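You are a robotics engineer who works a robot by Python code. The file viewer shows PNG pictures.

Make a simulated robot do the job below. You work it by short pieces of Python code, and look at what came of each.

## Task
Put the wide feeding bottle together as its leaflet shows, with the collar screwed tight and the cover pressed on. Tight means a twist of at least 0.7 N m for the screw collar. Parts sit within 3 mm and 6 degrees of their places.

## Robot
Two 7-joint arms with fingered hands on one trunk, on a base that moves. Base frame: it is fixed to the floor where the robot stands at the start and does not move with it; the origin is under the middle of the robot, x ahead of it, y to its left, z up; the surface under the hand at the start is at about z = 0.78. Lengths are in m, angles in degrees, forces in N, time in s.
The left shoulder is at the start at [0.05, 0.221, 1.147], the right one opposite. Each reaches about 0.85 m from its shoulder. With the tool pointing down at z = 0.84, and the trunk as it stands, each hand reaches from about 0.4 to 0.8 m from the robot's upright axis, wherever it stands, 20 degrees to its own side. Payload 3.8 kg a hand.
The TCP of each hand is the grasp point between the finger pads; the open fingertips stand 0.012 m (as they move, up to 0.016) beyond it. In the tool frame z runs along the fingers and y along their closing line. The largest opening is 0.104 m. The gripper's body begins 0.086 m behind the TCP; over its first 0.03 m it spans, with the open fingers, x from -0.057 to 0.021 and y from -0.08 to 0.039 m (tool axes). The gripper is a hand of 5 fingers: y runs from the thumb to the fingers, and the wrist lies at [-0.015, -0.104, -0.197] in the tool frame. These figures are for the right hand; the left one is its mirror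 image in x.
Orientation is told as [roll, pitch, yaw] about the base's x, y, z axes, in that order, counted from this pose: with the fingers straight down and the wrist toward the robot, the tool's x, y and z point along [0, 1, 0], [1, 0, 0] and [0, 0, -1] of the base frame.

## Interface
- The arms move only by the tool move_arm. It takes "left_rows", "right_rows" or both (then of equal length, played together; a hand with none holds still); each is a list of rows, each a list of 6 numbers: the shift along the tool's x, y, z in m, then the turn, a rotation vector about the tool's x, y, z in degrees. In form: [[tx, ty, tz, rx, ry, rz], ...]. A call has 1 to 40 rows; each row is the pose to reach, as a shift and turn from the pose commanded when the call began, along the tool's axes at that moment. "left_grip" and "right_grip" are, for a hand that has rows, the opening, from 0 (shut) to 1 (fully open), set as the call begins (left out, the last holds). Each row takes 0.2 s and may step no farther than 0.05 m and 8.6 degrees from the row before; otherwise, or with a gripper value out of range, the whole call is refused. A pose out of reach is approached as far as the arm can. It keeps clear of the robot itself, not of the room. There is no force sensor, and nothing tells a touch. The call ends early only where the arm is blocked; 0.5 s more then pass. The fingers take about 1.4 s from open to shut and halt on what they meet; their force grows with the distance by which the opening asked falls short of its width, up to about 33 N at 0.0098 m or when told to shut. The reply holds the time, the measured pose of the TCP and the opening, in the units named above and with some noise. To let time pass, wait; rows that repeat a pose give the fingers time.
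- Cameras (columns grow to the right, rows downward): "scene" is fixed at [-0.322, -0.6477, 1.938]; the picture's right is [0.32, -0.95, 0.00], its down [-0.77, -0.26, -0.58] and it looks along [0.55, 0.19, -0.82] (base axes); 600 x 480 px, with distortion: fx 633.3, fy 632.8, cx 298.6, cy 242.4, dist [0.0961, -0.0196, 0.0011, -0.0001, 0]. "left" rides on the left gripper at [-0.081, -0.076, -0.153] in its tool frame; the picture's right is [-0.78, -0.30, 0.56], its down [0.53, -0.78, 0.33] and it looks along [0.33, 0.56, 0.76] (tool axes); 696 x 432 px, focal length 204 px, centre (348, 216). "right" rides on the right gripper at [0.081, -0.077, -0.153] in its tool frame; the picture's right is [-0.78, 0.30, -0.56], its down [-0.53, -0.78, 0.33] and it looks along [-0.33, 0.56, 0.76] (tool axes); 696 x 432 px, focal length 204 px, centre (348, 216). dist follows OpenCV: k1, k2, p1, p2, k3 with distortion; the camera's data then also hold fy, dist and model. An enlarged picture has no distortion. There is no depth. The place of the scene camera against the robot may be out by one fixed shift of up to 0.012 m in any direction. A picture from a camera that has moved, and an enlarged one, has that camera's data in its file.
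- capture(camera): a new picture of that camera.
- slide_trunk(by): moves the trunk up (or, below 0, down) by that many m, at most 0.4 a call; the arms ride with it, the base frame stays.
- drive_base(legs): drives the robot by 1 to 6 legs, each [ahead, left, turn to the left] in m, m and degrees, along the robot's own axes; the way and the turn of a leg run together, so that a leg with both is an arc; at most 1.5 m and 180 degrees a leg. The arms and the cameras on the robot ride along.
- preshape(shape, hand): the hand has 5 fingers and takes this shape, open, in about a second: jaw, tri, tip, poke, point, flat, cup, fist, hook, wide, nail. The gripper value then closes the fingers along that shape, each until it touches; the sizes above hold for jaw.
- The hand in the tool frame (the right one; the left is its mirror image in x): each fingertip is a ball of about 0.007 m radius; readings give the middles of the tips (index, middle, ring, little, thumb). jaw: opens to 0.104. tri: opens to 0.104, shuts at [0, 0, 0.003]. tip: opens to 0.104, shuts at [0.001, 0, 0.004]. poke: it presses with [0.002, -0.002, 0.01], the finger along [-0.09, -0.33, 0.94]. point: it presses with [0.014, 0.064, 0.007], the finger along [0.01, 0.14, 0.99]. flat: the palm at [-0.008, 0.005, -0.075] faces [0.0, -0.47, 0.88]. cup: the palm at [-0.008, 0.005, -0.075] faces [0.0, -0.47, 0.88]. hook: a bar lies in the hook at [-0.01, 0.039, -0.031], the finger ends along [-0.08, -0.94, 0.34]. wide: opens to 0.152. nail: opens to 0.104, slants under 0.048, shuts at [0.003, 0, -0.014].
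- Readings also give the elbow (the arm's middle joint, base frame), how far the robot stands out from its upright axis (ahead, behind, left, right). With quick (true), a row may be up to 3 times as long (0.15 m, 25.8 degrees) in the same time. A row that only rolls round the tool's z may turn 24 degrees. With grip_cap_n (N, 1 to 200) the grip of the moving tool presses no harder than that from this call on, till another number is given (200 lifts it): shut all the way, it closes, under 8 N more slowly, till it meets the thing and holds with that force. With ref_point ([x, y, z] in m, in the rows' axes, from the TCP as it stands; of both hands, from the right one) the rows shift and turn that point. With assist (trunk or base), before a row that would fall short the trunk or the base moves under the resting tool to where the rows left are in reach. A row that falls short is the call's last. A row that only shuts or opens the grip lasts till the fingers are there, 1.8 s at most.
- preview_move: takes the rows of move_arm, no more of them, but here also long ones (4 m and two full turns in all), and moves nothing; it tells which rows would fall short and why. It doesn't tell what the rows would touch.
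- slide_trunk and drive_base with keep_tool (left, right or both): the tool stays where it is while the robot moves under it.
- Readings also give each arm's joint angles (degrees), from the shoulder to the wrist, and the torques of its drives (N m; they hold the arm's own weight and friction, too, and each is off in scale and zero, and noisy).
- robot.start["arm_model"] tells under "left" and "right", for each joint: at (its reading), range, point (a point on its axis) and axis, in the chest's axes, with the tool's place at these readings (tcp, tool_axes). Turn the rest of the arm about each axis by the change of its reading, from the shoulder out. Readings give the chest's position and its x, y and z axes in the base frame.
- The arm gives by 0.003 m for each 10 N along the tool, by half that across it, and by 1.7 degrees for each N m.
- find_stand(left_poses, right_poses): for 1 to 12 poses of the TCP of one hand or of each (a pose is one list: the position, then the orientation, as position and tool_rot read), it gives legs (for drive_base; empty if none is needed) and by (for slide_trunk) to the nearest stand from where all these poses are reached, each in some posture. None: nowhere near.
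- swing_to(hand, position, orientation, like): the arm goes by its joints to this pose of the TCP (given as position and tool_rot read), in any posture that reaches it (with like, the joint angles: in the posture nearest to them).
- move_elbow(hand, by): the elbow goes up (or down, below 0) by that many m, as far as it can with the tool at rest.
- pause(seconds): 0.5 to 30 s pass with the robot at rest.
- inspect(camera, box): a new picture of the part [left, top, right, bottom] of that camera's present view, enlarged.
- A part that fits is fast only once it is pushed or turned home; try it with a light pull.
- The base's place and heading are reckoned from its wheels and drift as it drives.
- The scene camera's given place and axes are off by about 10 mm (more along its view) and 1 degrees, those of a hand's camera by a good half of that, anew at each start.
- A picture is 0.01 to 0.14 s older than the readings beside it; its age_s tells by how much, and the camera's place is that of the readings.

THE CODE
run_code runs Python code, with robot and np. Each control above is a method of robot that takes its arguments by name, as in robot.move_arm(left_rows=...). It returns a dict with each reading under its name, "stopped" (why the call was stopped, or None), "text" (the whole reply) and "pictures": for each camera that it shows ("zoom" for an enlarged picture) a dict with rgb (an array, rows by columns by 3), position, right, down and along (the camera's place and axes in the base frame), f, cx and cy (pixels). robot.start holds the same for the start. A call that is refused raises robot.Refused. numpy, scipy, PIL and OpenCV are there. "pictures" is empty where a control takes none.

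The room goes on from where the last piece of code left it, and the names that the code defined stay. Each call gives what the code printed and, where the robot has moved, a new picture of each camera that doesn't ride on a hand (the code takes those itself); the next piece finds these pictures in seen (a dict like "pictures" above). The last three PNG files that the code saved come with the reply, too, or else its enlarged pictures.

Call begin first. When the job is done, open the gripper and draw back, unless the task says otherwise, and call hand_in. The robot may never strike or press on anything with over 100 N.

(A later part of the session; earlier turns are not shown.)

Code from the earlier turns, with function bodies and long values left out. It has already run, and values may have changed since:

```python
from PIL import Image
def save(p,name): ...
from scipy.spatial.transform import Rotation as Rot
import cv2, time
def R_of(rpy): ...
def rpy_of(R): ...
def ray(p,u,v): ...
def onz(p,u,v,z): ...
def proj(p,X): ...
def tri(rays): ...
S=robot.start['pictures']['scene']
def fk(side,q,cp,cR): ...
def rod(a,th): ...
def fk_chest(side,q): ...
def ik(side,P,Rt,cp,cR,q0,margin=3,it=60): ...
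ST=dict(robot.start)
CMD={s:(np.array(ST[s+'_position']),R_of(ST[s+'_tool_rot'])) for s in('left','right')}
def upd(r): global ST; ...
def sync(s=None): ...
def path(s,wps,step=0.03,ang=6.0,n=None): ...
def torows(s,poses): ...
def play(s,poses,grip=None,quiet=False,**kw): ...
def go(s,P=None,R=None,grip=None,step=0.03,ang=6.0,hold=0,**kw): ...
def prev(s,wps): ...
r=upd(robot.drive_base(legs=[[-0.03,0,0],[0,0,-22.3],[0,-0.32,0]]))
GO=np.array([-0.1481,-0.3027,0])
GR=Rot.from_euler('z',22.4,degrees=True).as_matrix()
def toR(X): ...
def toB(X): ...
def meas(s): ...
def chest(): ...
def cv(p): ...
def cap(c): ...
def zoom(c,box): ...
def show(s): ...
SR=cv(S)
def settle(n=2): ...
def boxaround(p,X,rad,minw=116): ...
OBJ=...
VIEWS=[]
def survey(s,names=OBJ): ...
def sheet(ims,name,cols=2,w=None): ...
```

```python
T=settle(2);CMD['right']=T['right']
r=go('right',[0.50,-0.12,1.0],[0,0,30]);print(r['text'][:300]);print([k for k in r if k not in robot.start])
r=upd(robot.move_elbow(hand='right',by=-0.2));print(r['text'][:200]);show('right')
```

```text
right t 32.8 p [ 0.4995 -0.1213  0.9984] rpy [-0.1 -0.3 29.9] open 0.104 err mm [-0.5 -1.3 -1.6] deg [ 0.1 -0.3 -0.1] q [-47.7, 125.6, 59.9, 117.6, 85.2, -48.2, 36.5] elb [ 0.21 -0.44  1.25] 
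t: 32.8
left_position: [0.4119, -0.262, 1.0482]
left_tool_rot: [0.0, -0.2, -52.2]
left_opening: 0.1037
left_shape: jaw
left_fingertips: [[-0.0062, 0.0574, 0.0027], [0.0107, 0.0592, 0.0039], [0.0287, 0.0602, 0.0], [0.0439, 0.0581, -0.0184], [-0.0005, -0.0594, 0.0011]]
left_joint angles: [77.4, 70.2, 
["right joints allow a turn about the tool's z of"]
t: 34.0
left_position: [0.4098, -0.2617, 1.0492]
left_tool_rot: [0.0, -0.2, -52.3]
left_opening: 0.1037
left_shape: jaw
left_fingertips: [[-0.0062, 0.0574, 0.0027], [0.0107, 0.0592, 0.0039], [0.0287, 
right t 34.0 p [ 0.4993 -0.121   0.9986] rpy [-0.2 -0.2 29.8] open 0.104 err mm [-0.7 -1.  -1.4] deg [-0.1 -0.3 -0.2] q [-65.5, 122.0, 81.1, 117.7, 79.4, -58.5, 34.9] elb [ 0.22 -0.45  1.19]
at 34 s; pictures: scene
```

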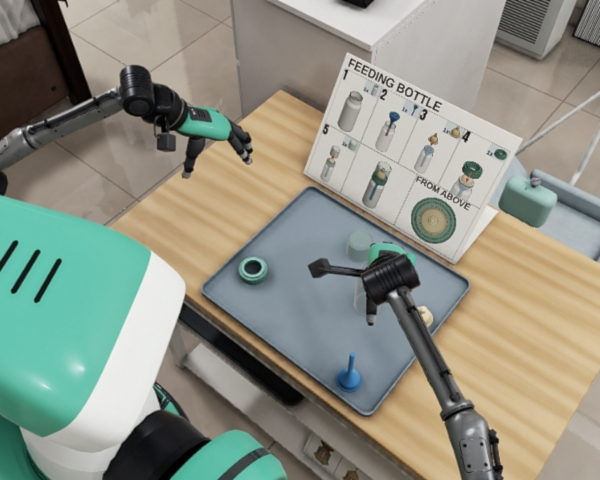

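```python
print(r['text'])
go('right',[0.48,-0.33,1.06],[0,0,30])
cp,cR=chest()
q,e=ik('right',[0.5,-0.3,1.05],R_of([0,0,30]),cp,cR,[55,45,-25,105,70,-85,-10]);print(q,e,fk('right',q,cp,cR)[2][3])
def swing(s,P,R,like=None):
    R=R_of(R) if np.ndim(R)==1 else R
    kw={} if like is None else dict(like=[float(x) for x in like])
    r=upd(robot.swing_to(hand=s,position=[float(x) for x in toB(P)],orientation=[float(x) for x in rpy_of(GR.T@R)],**kw))
    CMD[s]=(np.array(P,float),R);show(s);return r
r=swing('right',[0.5,-0.3,1.05],[0,0,30],q);print(r['text'])
```

```text
t: 34.0
left_position: [0.4098, -0.2617, 1.0492]
left_tool_rot: [0.0, -0.2, -52.3]
left_opening: 0.1037
left_shape: jaw
left_fingertips: [[-0.0062, 0.0574, 0.0027], [0.0107, 0.0592, 0.0039], [0.0287, 0.0602, 0.0], [0.0439, 0.0581, -0.0184], [-0.0005, -0.0594, 0.0011]]
left_joint angles: [78.0, 70.2, -49.3, 112.7, 85.4, -75.8, 10.1]
left_joint torques: [12.57, 3.5, 8.03, 0.67, -0.2, 0.95, -0.03]
left_elbow: [0.1944, 0.0865, 1.1185]
right_position: [0.2674, -0.6048, 0.9986]
right_tool_rot: [-0.2, -0.2, 7.4]
right_opening: 0.104
right_shape: jaw
right_fingertips: [[0.0057, 0.0584, 0.003], [-0.0111, 0.0589, 0.0039], [-0.028, 0.0591, -0.0001], [-0.0442, 0.0576, -0.0189], [0.0005, -0.0593, 0.0023]]
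right_joint angles: [-65.5, 122.0, 81.1, 117.7, 79.4, -58.5, 34.9]
right_joint torques: [12.84, -0.02, 8.89, 0.05, -0.3, 0.72, -0.35]
right_elbow: [-0.1136, -0.8042, 1.191]
right hand out of reach, approached as far as the arm can: row 1
trunk travel left (down, up): [-0.222, 0.234]
robot x, y, heading: [-0.1482, -0.3024, -22.2]
stands out: [0.585, 0.375, 0.563, 0.522]
chest position: [-0.14, -0.3041, 1.1488]
chest axes: [[0.9149, -0.377, -0.1443], [0.3809, 0.9246, -0.0001], [0.1334, -0.0549, 0.9895]]
right t 36.2 p [ 0.4815 -0.3314  1.0586] rpy [-0.2 -0.2 29.9] open 0.104 err mm [ 1.5 -1.4 -1.4] deg [-0.1 -0.3 -0.1] q [-37.9, 95.9, 62.7, 109.7, 102.2, -66.7, -4.5] elb [ 0.1  -0.51  1.17] 
[ 50.645   59.5409 -12.0721 109.1714  77.1005 -91.2177  -0.6117] 6.499744566806898e-05 [ 0.1744 -0.468   1.0498]
right t 39.6 p [ 0.5007 -0.3013  1.0495] rpy [-0.1 -0.1 29.9] open 0.104 err mm [ 0.7 -1.3 -0.5] deg [-0.  -0.1 -0.1] q [56.4, 67.4, -22.1, 109.1, 83.1, -83.9, 0.6] elb [ 0.16 -0.48  1.08] 
t: 39.6
left_position: [0.411, -0.2615, 1.048]
left_tool_rot: [0.0, -0.2, -52.3]
left_opening: 0.1037
left_shape: jaw
left_fingertips: [[-0.0062, 0.0574, 0.0027], [0.0107, 0.0592, 0.0039], [0.0287, 0.0602, 0.0], [0.0439, 0.0581, -0.0184], [-0.0005, -0.0594, 0.0011]]
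left_joint angles: [79.2, 70.5, -50.4, 112.7, 85.8, -75.5, 10.2]
left_joint torques: [12.29, 2.85, 7.75, 0.46, -0.24, 1.12, -0.09]
left_elbow: [0.1915, 0.0899, 1.1217]
right_position: [0.2, -0.7721, 1.0495]
right_tool_rot: [-0.1, -0.1, 7.5]
right_opening: 0.104
right_shape: jaw
right_fingertips: [[0.0057, 0.0584, 0.003], [-0.0111, 0.0589, 0.0039], [-0.0279, 0.0596, -0.0002], [-0.0442, 0.0576, -0.0189], [0.0005, -0.0593, 0.0023]]
right_joint angles: [56.4, 67.4, -22.1, 109.1, 83.1, -83.9, 0.6]
right_joint torques: [10.69, 6.15, 8.07, 1.9, 0.11, 1.02, -0.42]
right_elbow: [-0.1887, -0.8103, 1.0796]
trunk travel left (down, up): [-0.222, 0.234]
robot x, y, heading: [-0.148, -0.3025, -22.2]
stands out: [0.586, 0.375, 0.563, 0.562]
chest position: [-0.1375, -0.3054, 1.1491]
chest axes: [[0.9147, -0.3769, -0.146], [0.3809, 0.9246, -0.0001], [0.1351, -0.0555, 0.9893]]
at 40 s; pictures: scene
```

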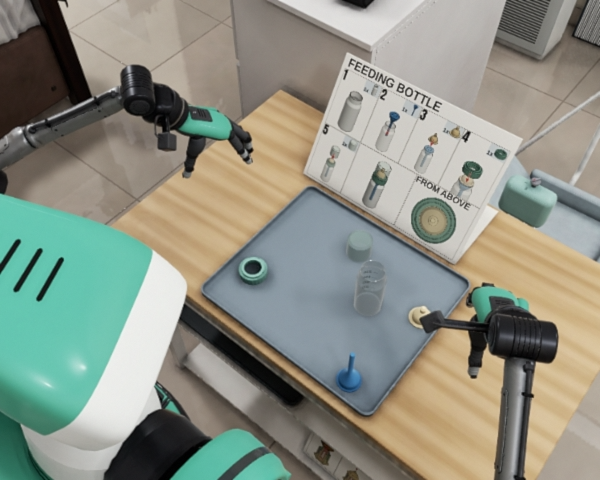

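```python
KNOWN=set(robot.start.keys())
def play(s,poses,grip=None,quiet=False,**kw):
    for i in range(0,len(poses),40):
        ch=poses[i:i+40];a={s+'_rows':torows(s,ch)}
        if grip is not None and i==0: a[s+'_grip']=float(grip)
        r=upd(robot.move_arm(**a,**kw)); CMD[s]=ch[-1]
        extra=[k for k in r if k not in KNOWN and 'joints allow' not in k]
        if extra: print('EXTRA',{k:r[k] for k in extra})
        if r['stopped'] or 'out of reach' in r['text']:
            show(s);print('SHORT/STOP',r['stopped']);CMD[s]=settle(2)[s];raise RuntimeError('short')
    if not quiet: show(s)
    return r
survey('right')
for P,rpy in [([0.56,-0.27,0.97],[25,0,60]),([0.58,-0.2,0.97],[15,10,30]),([0.55,-0.22,0.97],[0,0,0]),([0.6,-0.2,0.98],[0,-25,10])]:
    go('right',P,rpy);survey('right')
go('right',[0.52,-0.32,1.0],[0,0,30])
sheet([v['full']['rgb'] for v in VIEWS[5:]],'a.png')
```

```text
right t 43.0 p [ 0.5618 -0.2702  0.9704] rpy [25.2 -0.2 60.1] open 0.104 err mm [ 1.8 -0.2  0.4] deg [0.3 0.1 0.1] q [72.4, 38.3, -32.9, 55.6, 94.0, -102.4, -39.1] elb [ 0.28 -0.39  1.06] 
right t 46.1 p [ 0.5793 -0.1993  0.9711] rpy [15.1 10.  30. ] open 0.104 err mm [-0.7  0.7  1.1] deg [ 0.1  0.  -0. ] q [69.2, 40.7, -39.8, 81.5, 76.0, -87.5, 3.8] elb [ 0.26 -0.39  1.05] 
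right t 49.1 p [ 0.5492 -0.221   0.9712] rpy [-0.2 -0.1 -0.1] open 0.104 err mm [-0.8 -1.   1.2] deg [-0.2 -0.1 -0.1] q [61.5, 52.4, -42.2, 111.9, 48.6, -86.4, 42.6] elb [ 0.22 -0.44  1.05] 
right t 52.1 p [ 0.6007 -0.1992  0.9811] rpy [  0.  -25.1   9.8] open 0.104 err mm [0.7 0.8 1.1] deg [ 0.  -0.1 -0.2] q [50.9, 56.2, -40.0, 115.8, 32.8, -56.6, 41.9] elb [ 0.18 -0.45  1.03] 
right t 55.2 p [ 0.5205 -0.3197  0.9984] rpy [ 0.2 -0.  30. ] open 0.1041 err mm [ 0.5  0.3 -1.6] deg [0.2 0.1 0. ] q [57.5, 72.5, -34.2, 104.8, 85.8, -71.7, -4.5] elb [ 0.14 -0.49  1.1 ]
at 55 s; pictures: scene, a.png
```

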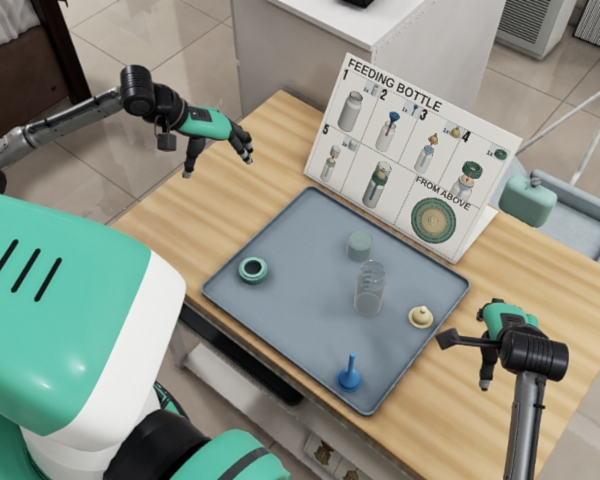

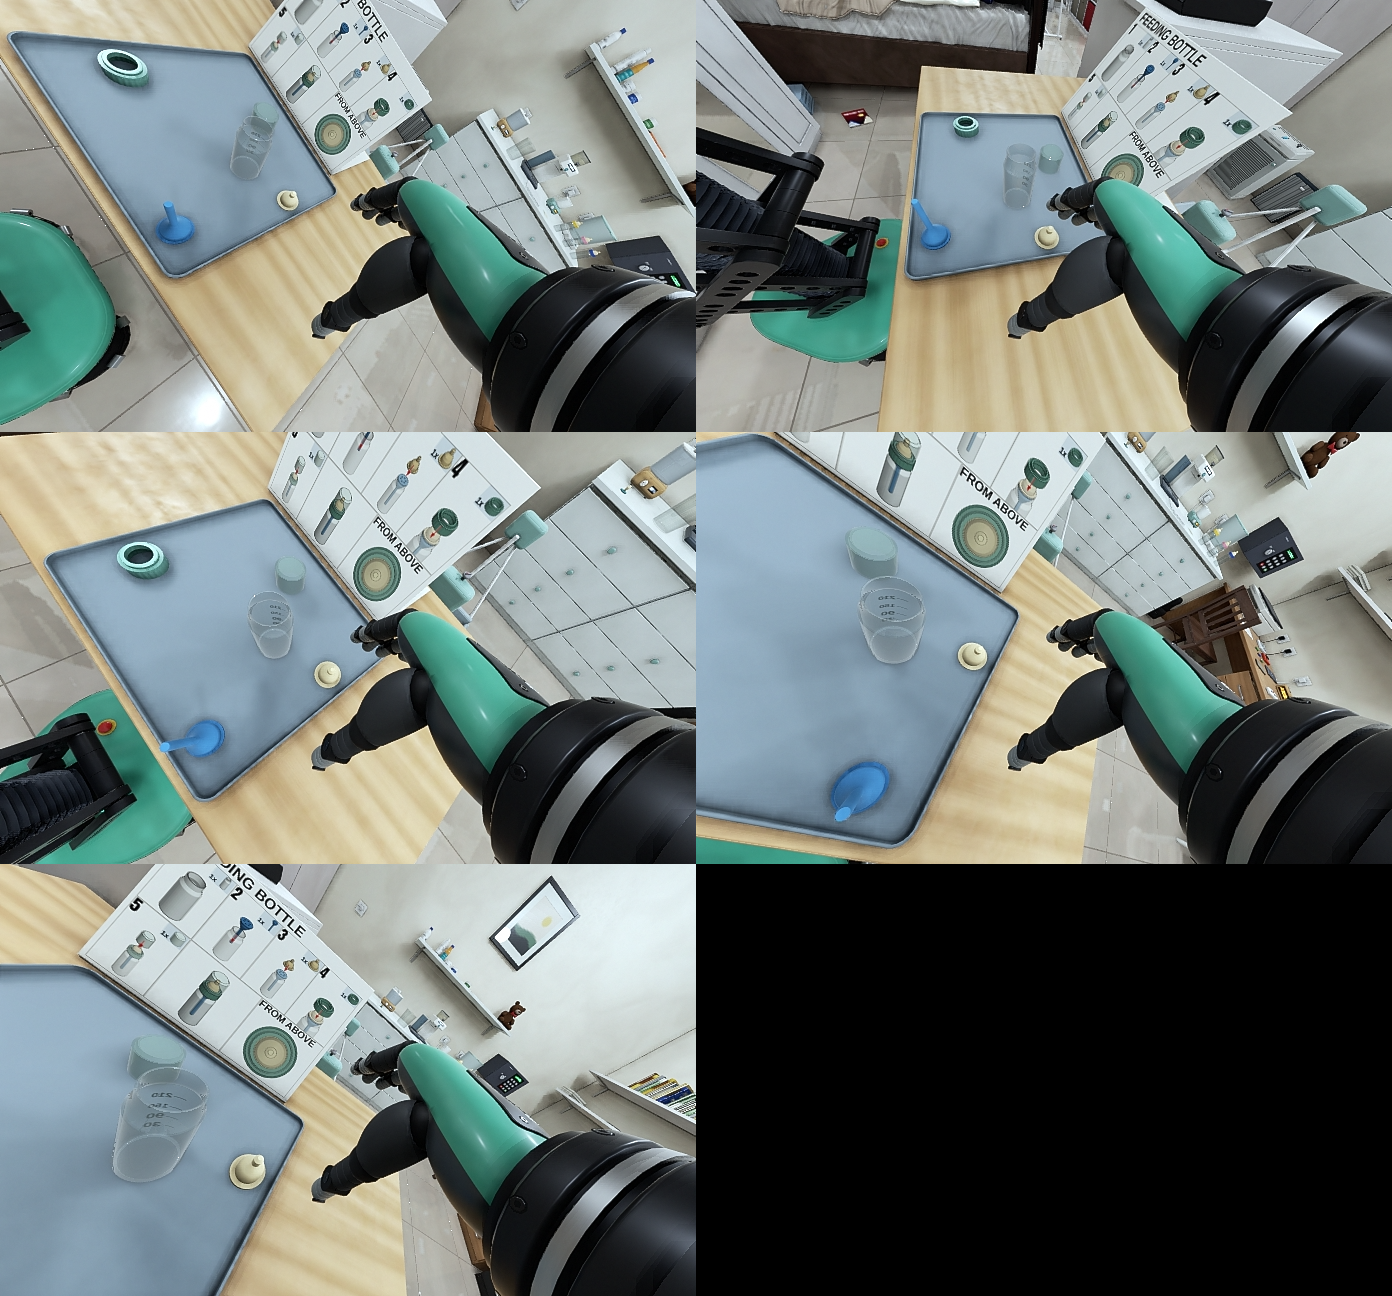

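```python
CMD['left']=settle(2)['left']
n0=len(VIEWS)
for P,rpy in [([0.52,0.22,1.0],[0,0,-30]),([0.55,0.15,0.98],[-20,0,-65]),([0.58,0.10,0.98],[0,-25,-50]),([0.58,0.05,0.98],[0,0,-10]),([0.6,0.12,0.97],[0,-25,-5]),([0.56,0.15,0.97],[-15,10,-35]),([0.55,0.2,0.96],[0,-40,-60])]:
    go('left',P,rpy);survey('left')
sheet([v['full']['rgb'] for v in VIEWS[n0:]],'a.png')
```

```text
left t 57.3 p [0.5195 0.2199 1.0016] rpy [ -0.1   0.  -30. ] open 0.1037 err mm [-0.5 -0.1  1.6] deg [-0.1  0.  -0. ] q [75.1, 65.5, -54.1, 112.1, 78.2, -70.9, 13.5] elb [0.19 0.48 1.11] 
left t 60.6 p [0.5484 0.15   0.982 ] rpy [-20.1   0.1 -65.3] open 0.1037 err mm [-1.6  0.   2. ] deg [ 0.   0.1 -0.3] q [77.9, 39.4, -53.2, 72.9, 104.1, -86.9, -28.9] elb [0.28 0.39 1.08] 
left t 63.9 p [0.578  0.1018 0.9805] rpy [ -0.  -24.9 -50. ] open 0.1037 err mm [-2.   1.8  0.5] deg [ 0.1  0.1 -0. ] q [62.3, 52.3, -50.3, 104.0, 81.8, -42.9, -11.5] elb [0.22 0.44 1.05] 
left t 67.4 p [0.5799 0.0508 0.9809] rpy [ 0.  -0.1 -9.8] open 0.1037 err mm [-0.1  0.8  0.9] deg [-0.  -0.1  0.2] q [78.7, 29.0, -60.8, 97.6, 46.5, -86.1, 47.2] elb [0.31 0.34 1.07] 
left t 70.4 p [0.6004 0.1206 0.9715] rpy [  0.  -24.8  -5.1] open 0.1037 err mm [0.4 0.6 1.5] deg [ 0.   0.2 -0.1] q [67.2, 47.2, -61.5, 115.2, 21.1, -67.6, 60.8] elb [0.24 0.42 1.04] 
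left t 74.1 p [0.5588 0.1505 0.9702] rpy [-15.3  10.2 -35.2] open 0.1037 err mm [-1.2  0.5  0.2] deg [-0.1  0.3 -0.1] q [78.2, 44.0, -56.7, 86.7, 86.0, -79.7, 7.9] elb [0.27 0.41 1.08] 
left t 78.0 p [0.5491 0.2005 0.9601] rpy [ -0.1 -39.9 -60. ] open 0.1037 err mm [-0.9  0.5  0.1] deg [ 0.   0.1 -0.1] q [35.3, 61.2, -26.7, 97.9, 129.1, -44.6, -66.3] elb [0.14 0.47 1.02]
at 79 s; pictures: scene, a.png
```

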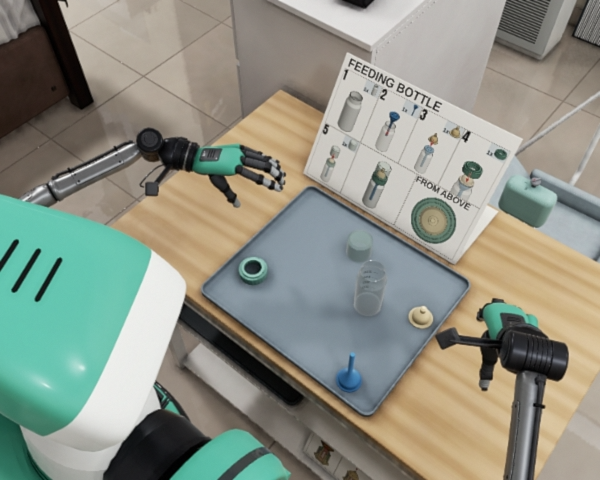

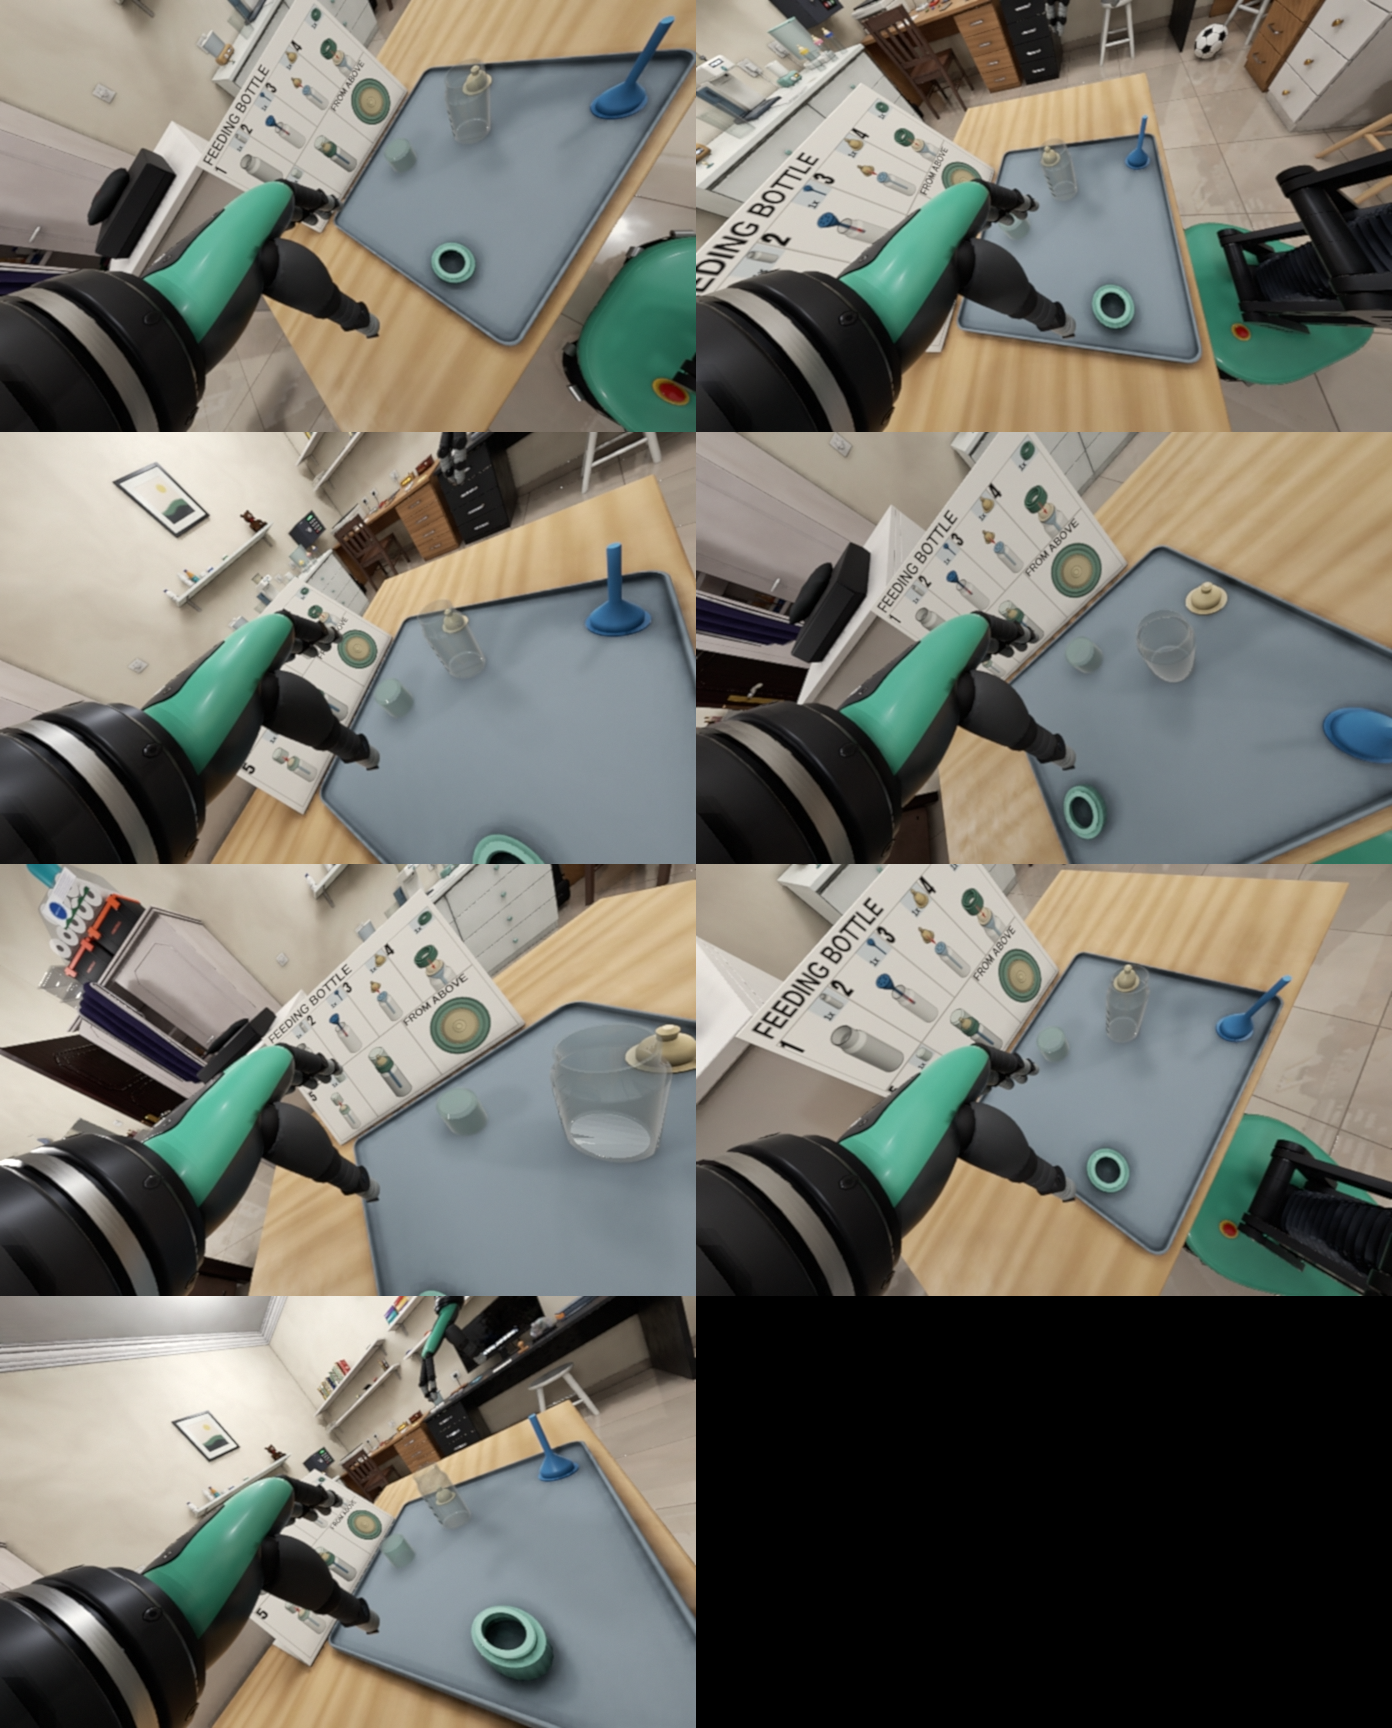

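```python
def camR(p): return np.array([p['right'],p['down'],p['along']]).T
NOM={}
for s in('left','right'):
    vs=[v for v in VIEWS if v['side']==s]
    ts=[v['T'][1].T@(v['full']['position']-v['T'][0]) for v in vs];Rs=[v['T'][1].T@camR(v['full']) for v in vs]
    NOM[s]=(np.mean(ts,0),Rot.from_matrix(Rs).mean().as_matrix());print(s,NOM[s],np.std(ts,0),np.degrees((Rot.from_matrix(Rs)*Rot.from_matrix(NOM[s][1]).inv()).as_rotvec()).std(0))
print(tri([ray(SR,523,139),ray(VIEWS[7]['full'],540,56)]))
print(tri([ray(SR,455,264),ray(VIEWS[7]['full'],374,181)]))
print(tri([ray(SR,347,52),ray(VIEWS[6]['full'],1141-696,3)]))
z=VIEWS[7]['z']['leaf'];print({k:v for k,v in z.items() if k not in('rgb','tool')},VIEWS[7]['full']['position'])
sc=cap('scene');SCZ=dict(leaf=zoom('scene',[300,45,530,270]))
for n in('collar','bottle','cover','teat','vent'): SCZ[n]=zoom('scene',boxaround(sc,*OBJ[n],minw=100))
```

```text
left (array([-0.0809, -0.0771, -0.1523]), array([[-0.776 ,  0.5349,  0.3341],
       [-0.2962, -0.7768,  0.5557],
       [ 0.5568,  0.3323,  0.7613]])) [0.001  0.0008 0.0008] [0.0712 0.0966 0.0603]
right (array([ 0.0817, -0.0759, -0.1535]), array([[-0.7765, -0.5344, -0.3338],
       [ 0.2957, -0.7769,  0.5558],
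       [-0.5563,  0.3329,  0.7614]])) [0.0007 0.0009 0.001 ] [0.08   0.0847 0.0915]
(array([ 0.9025, -0.1434,  1.053 ]), [np.float64(0.005874456136359679), np.float64(0.005874456136359599)])
(array([ 0.6823, -0.1568,  0.9162]), [np.float64(0.014494529017325073), np.float64(0.014494529017325277)])
(array([0.8991, 0.2804, 1.048 ]), [np.float64(0.005914334843350296), np.float64(0.005914334843350235)])
{'position': array([ 0.5211, -0.1887,  1.151 ]), 'right': array([ 0.7519, -0.5978,  0.2781]), 'down': array([-0.5151, -0.7959, -0.3182]), 'along': array([ 0.4115,  0.0959, -0.9064]), 'f': 402.0, 'cx': 357.8, 'cy': 424.7, 'age_s': 0.042, 'cam': 'right'} [ 0.5211 -0.1887  1.151 ]
at 79 s; pictures: 225_zoom.png, 226_zoom.png, 227_zoom.png
```

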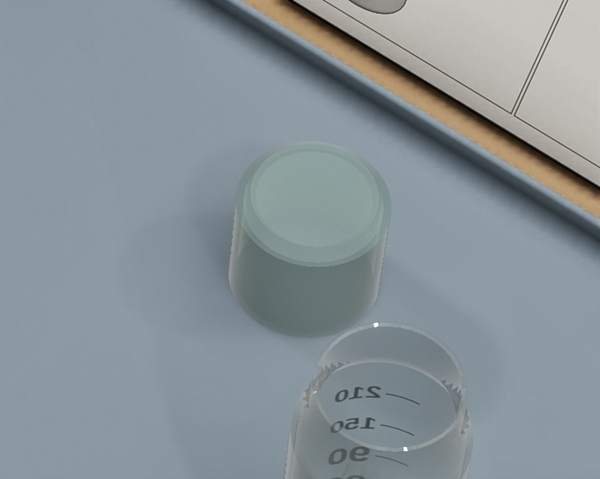

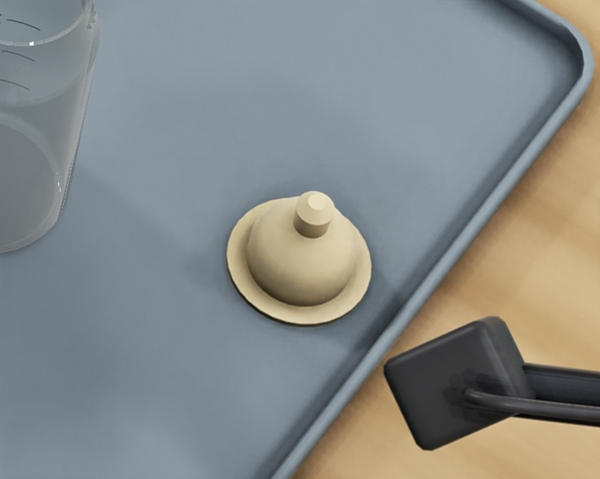

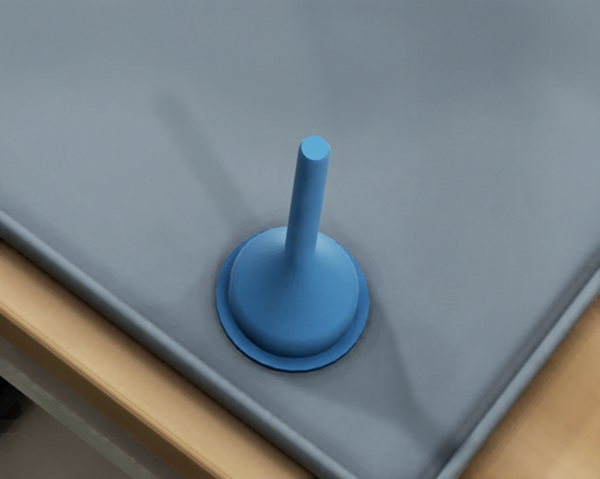

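```python
LA=np.array([0.899,0.2804,1.05]);Lu=np.array([0.0035,-0.424,0]);Lu/=np.linalg.norm(Lu);Lv=np.array([0.765-0.9025,0,0.785-1.05]);Lv-=Lu*(Lu@Lv);Lv/=np.linalg.norm(Lv)
def rect(p,A,u,v,w,h,res):
    gx,gy=np.meshgrid(np.arange(int(w/res)),np.arange(int(h/res)))
    X=A+gx[...,None]*res*u+gy[...,None]*res*v
    X2=X.reshape(-1,3);uv=proj(p,X2).reshape(gx.shape+(2,)).astype(np.float32)
    bad=((X2-p['position'])@p['along']<0.01).reshape(gx.shape);uv[bad]=-10
    return cv2.remap(p['rgb'],uv[...,0],uv[...,1],cv2.INTER_CUBIC),uv
A0=LA-0.02*Lu-0.02*Lv
ALL=[dict(side='scene',full=sc,z=SCZ)]+VIEWS
RE=[]
for v in ALL:
    p=v['z'].get('leaf',v['full']);im,uv=rect(p,A0,Lu,Lv,0.47,0.34,0.0006);RE.append((p,im,uv))
sheet([r[1] for r in RE],'a.png',cols=5,w=390)
```

```text
at 79 s; pictures: a.png
```

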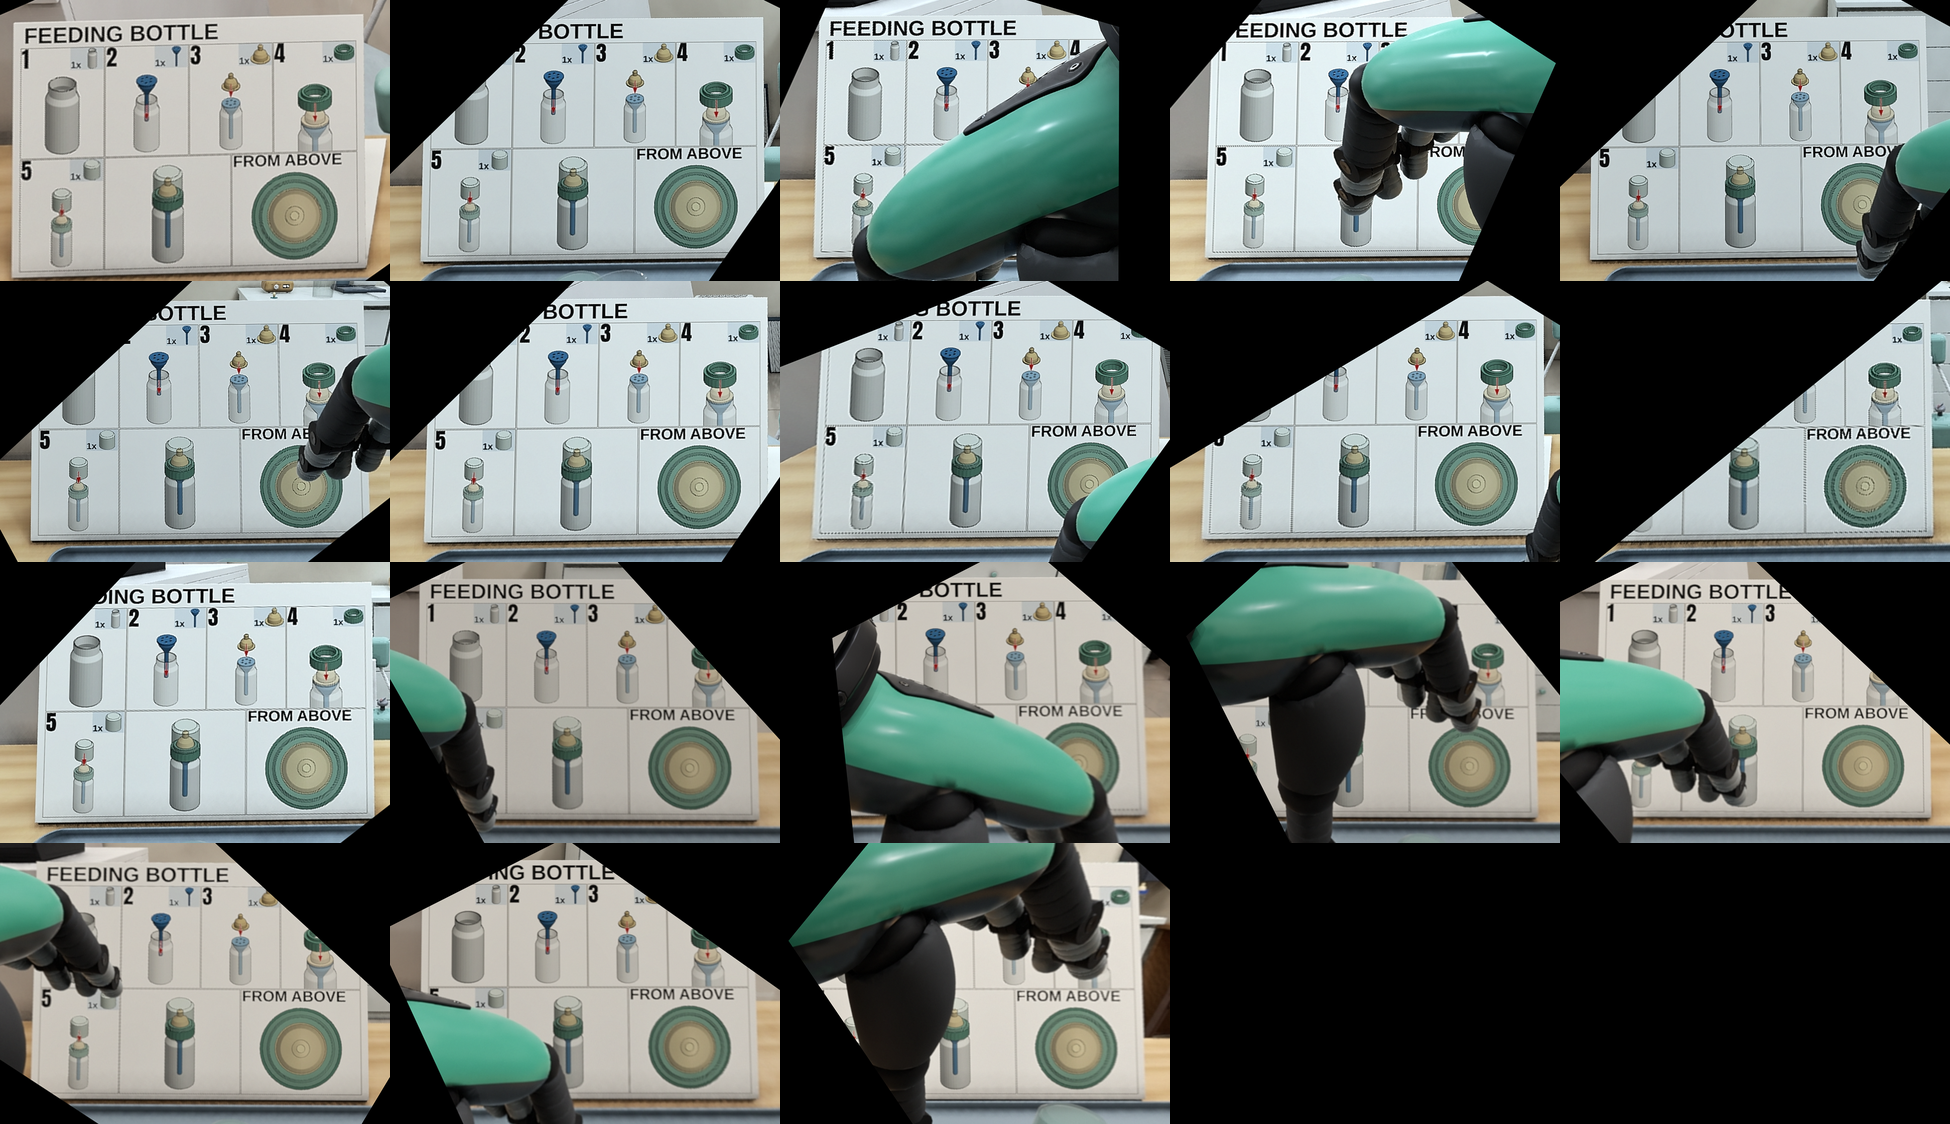

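```python
from scipy.optimize import least_squares
sift=cv2.SIFT_create()
def gray(im): return cv2.cvtColor(im,cv2.COLOR_RGB2GRAY)
ref=gray(RE[10][1]);mask=np.zeros_like(ref);cv2.fillPoly(mask,[np.array([[230,45],[725,50],[735,500],[85,510],[88,185]])],255)
pts=cv2.goodFeaturesToTrack(cv2.GaussianBlur(ref,(0,0),1.5),90,0.02,22,mask=mask,blockSize=9)[:,0].astype(int)
k0,d0=sift.detectAndCompute(ref,mask)
OBS=[] # view, point, ray dir(world, nominal)
refb=cv2.GaussianBlur(ref,(0,0),1.2)
for vi,(p,im,uv) in enumerate(RE):
    g=gray(im);k1,d1=sift.detectAndCompute(g,None)
    m=[a for a,b in cv2.BFMatcher().knnMatch(d0,d1,k=2) if a.distance<0.8*b.distance and np.hypot(*(np.array(k0[a.queryIdx].pt)-k1[a.trainIdx].pt))<70]
    H,inl=cv2.findHomography(np.float32([k0[a.queryIdx].pt for a in m]),np.float32([k1[a.trainIdx].pt for a in m]),cv2.RANSAC,2.5)
    w=cv2.GaussianBlur(cv2.warpPerspective(g,H,ref.shape[::-1],flags=cv2.INTER_CUBIC|cv2.WARP_INVERSE_MAP),(0,0),1.0);n=0
    for pi,(x,y) in enumerate(pts):
        h=14;s_=6
        T=refb[y-h:y+h+1,x-h:x+h+1];I=w[y-h-s_:y+h+s_+1,x-h-s_:x+h+s_+1]
        c=cv2.matchTemplate(I,T,cv2.TM_CCOEFF_NORMED);j,i=np.unravel_index(c.argmax(),c.shape)
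        if c.max()<0.9 or min(i,j)==0 or max(i,j)==2*s_: continue
        dx=0.5*(c[j,i-1]-c[j,i+1])/(c[j,i-1]-2*c[j,i]+c[j,i+1]);dy=0.5*(c[j-1,i]-c[j+1,i])/(c[j-1,i]-2*c[j,i]+c[j+1,i])
        q=H@[x+i-s_+dx,y+j-s_+dy,1];q=q[:2]/q[2]
        X=A0+q[0]*0.0006*Lu+q[1]*0.0006*Lv;d=X-p['position'];OBS.append((vi,pi,d/np.linalg.norm(d)));n+=1
    print(vi,int(inl.sum()),n,end=' | ')
VI=np.array([o[0] for o in OBS]);PI=np.array([o[1] for o in OBS]);DW=np.array([o[2] for o in OBS])
CR=np.array([camR(v['full']) for v in ALL]);CP=np.array([v['full']['position'] for v in ALL])
DC=np.einsum('nij,ni->nj',CR[VI],DW)
SI=np.array([{'scene':0,'left':1,'right':2}[v['side']] for v in ALL])
CR2=CR.copy();CP2=CP.copy()
NT={'left':np.array([-0.0813,-0.0765,-0.153]),'right':np.array([0.0813,-0.0765,-0.153])}
for i,v in enumerate(ALL):
    if i: CP2[i]=v['T'][0]+v['T'][1]@NT[v['side']];CR2[i]=v['T'][1]@NOM[v['side']][1]
X0=A0+pts[:,:1]*0.0006*Lu+pts[:,1:]*0.0006*Lv
def ba(CR,CP,sp=None):
    nV=len(ALL)
    def unpack(x):
        m=x[:18].reshape(3,6);X=X0+x[18:18+3*len(X0)].reshape(-1,3)
        R=CR@Rot.from_rotvec(m[SI,3:]).as_matrix();P=CP+np.einsum('nij,nj->ni',CR,m[SI,:3])
        if sp:
            e=x[18+3*len(X0):].reshape(nV,6);R=Rot.from_rotvec(e[:,3:]).as_matrix()@R;P=P+e[:,:3]
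        return m,X,R,P
    def res(x):
        m,X,R,P=unpack(x);d=np.einsum('nij,nj->ni',R[VI],DC);w=X[PI]-P[VI]
        r=np.cross(d,w).ravel()/0.0003
        pr=[r,(m[:,:3]/0.01).ravel(),(m[:,3:]/0.02).ravel()]
        if sp: e=x[18+3*len(X0):].reshape(nV,6);pr+=[(e[:,:3]/sp[0]).ravel(),(e[:,3:]/sp[1]).ravel()]
        return np.concatenate(pr)
    o=least_squares(res,np.zeros(18+3*len(X0)+(6*nV if sp else 0)),x_scale=0.001,max_nfev=20)
    m,X,R,P=unpack(o.x);r=np.linalg.norm(o.fun[:3*len(VI)].reshape(-1,3),axis=1)*0.3
    print('\nrms mm',np.sqrt((r**2).mean()),[round(float(np.sqrt((r[VI==i]**2).mean())),2) for i in range(nV)]);print(np.c_[m[:,:3]*1000,np.degrees(m[:,3:])])
    return o,m,X
o1,m1,X1=ba(CR,CP);o2,m2,X2=ba(CR2,CP2)
```

```text
0 305 87 | 1 371 76 | 2 173 43 | 3 142 43 | 4 293 70 | 5 235 66 | 6 354 75 | 7 319 80 | 8 241 57 | 9 157 33 | 10 1213 90 | 11 183 67 | 12 155 45 | 13 38 14 | 14 176 55 | 15 202 71 | 16 176 62 | 17 47 22 | 
rms mm 0.6735422923041033 [0.13, 0.79, 0.68, 0.83, 0.25, 0.46, 1.03, 0.51, 0.87, 0.8, 0.45, 0.7, 1.12, 0.73, 0.38, 0.52, 0.84, 0.69]
[[11.4075  4.2045 11.0931  0.7706  0.4899  0.9279]
 [-1.1047 -5.4612 -3.5436 -0.3441 -0.0795 -0.4076]
 [ 4.8728 -1.596  -0.0811  0.1095 -0.1755  0.525 ]]

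rms mm 0.8054933513095088 [0.27, 0.74, 0.71, 1.7, 0.98, 0.45, 1.09, 0.79, 0.94, 1.06, 0.52, 0.61, 0.5, 1.34, 0.54, 0.74, 0.75, 0.62]
[[26.2121  8.9044  8.6341  0.7737 -0.1067  0.5352]
 [ 1.5282 -3.2206 -1.7776 -0.5228 -0.0282 -0.5898]
 [ 8.0689  0.4844  0.1411  0.0836 -0.6734  0.1946]]
at 79 s; pictures: none, as the robot has not moved
```

```python
sheet([ALL[i]['z']['bottle']['rgb'] for i in(3,6,7,8,9,10,14,15,17)],'a.png',cols=3,w=640)
sheet([ALL[i]['z']['vent']['rgb'] for i in(1,3,7,8,11,13,16,17)],'b.png',cols=3,w=640)
sheet([ALL[i]['z'][n]['rgb'] for i,n in((7,'teat'),(10,'teat'),(14,'teat'),(7,'collar'),(5,'collar'),(17,'collar'),(7,'cover'),(10,'cover'),(17,'cover'))],'c.png',cols=3,w=640)
```

```text
at 79 s; pictures: a.png, b.png, c.png
```

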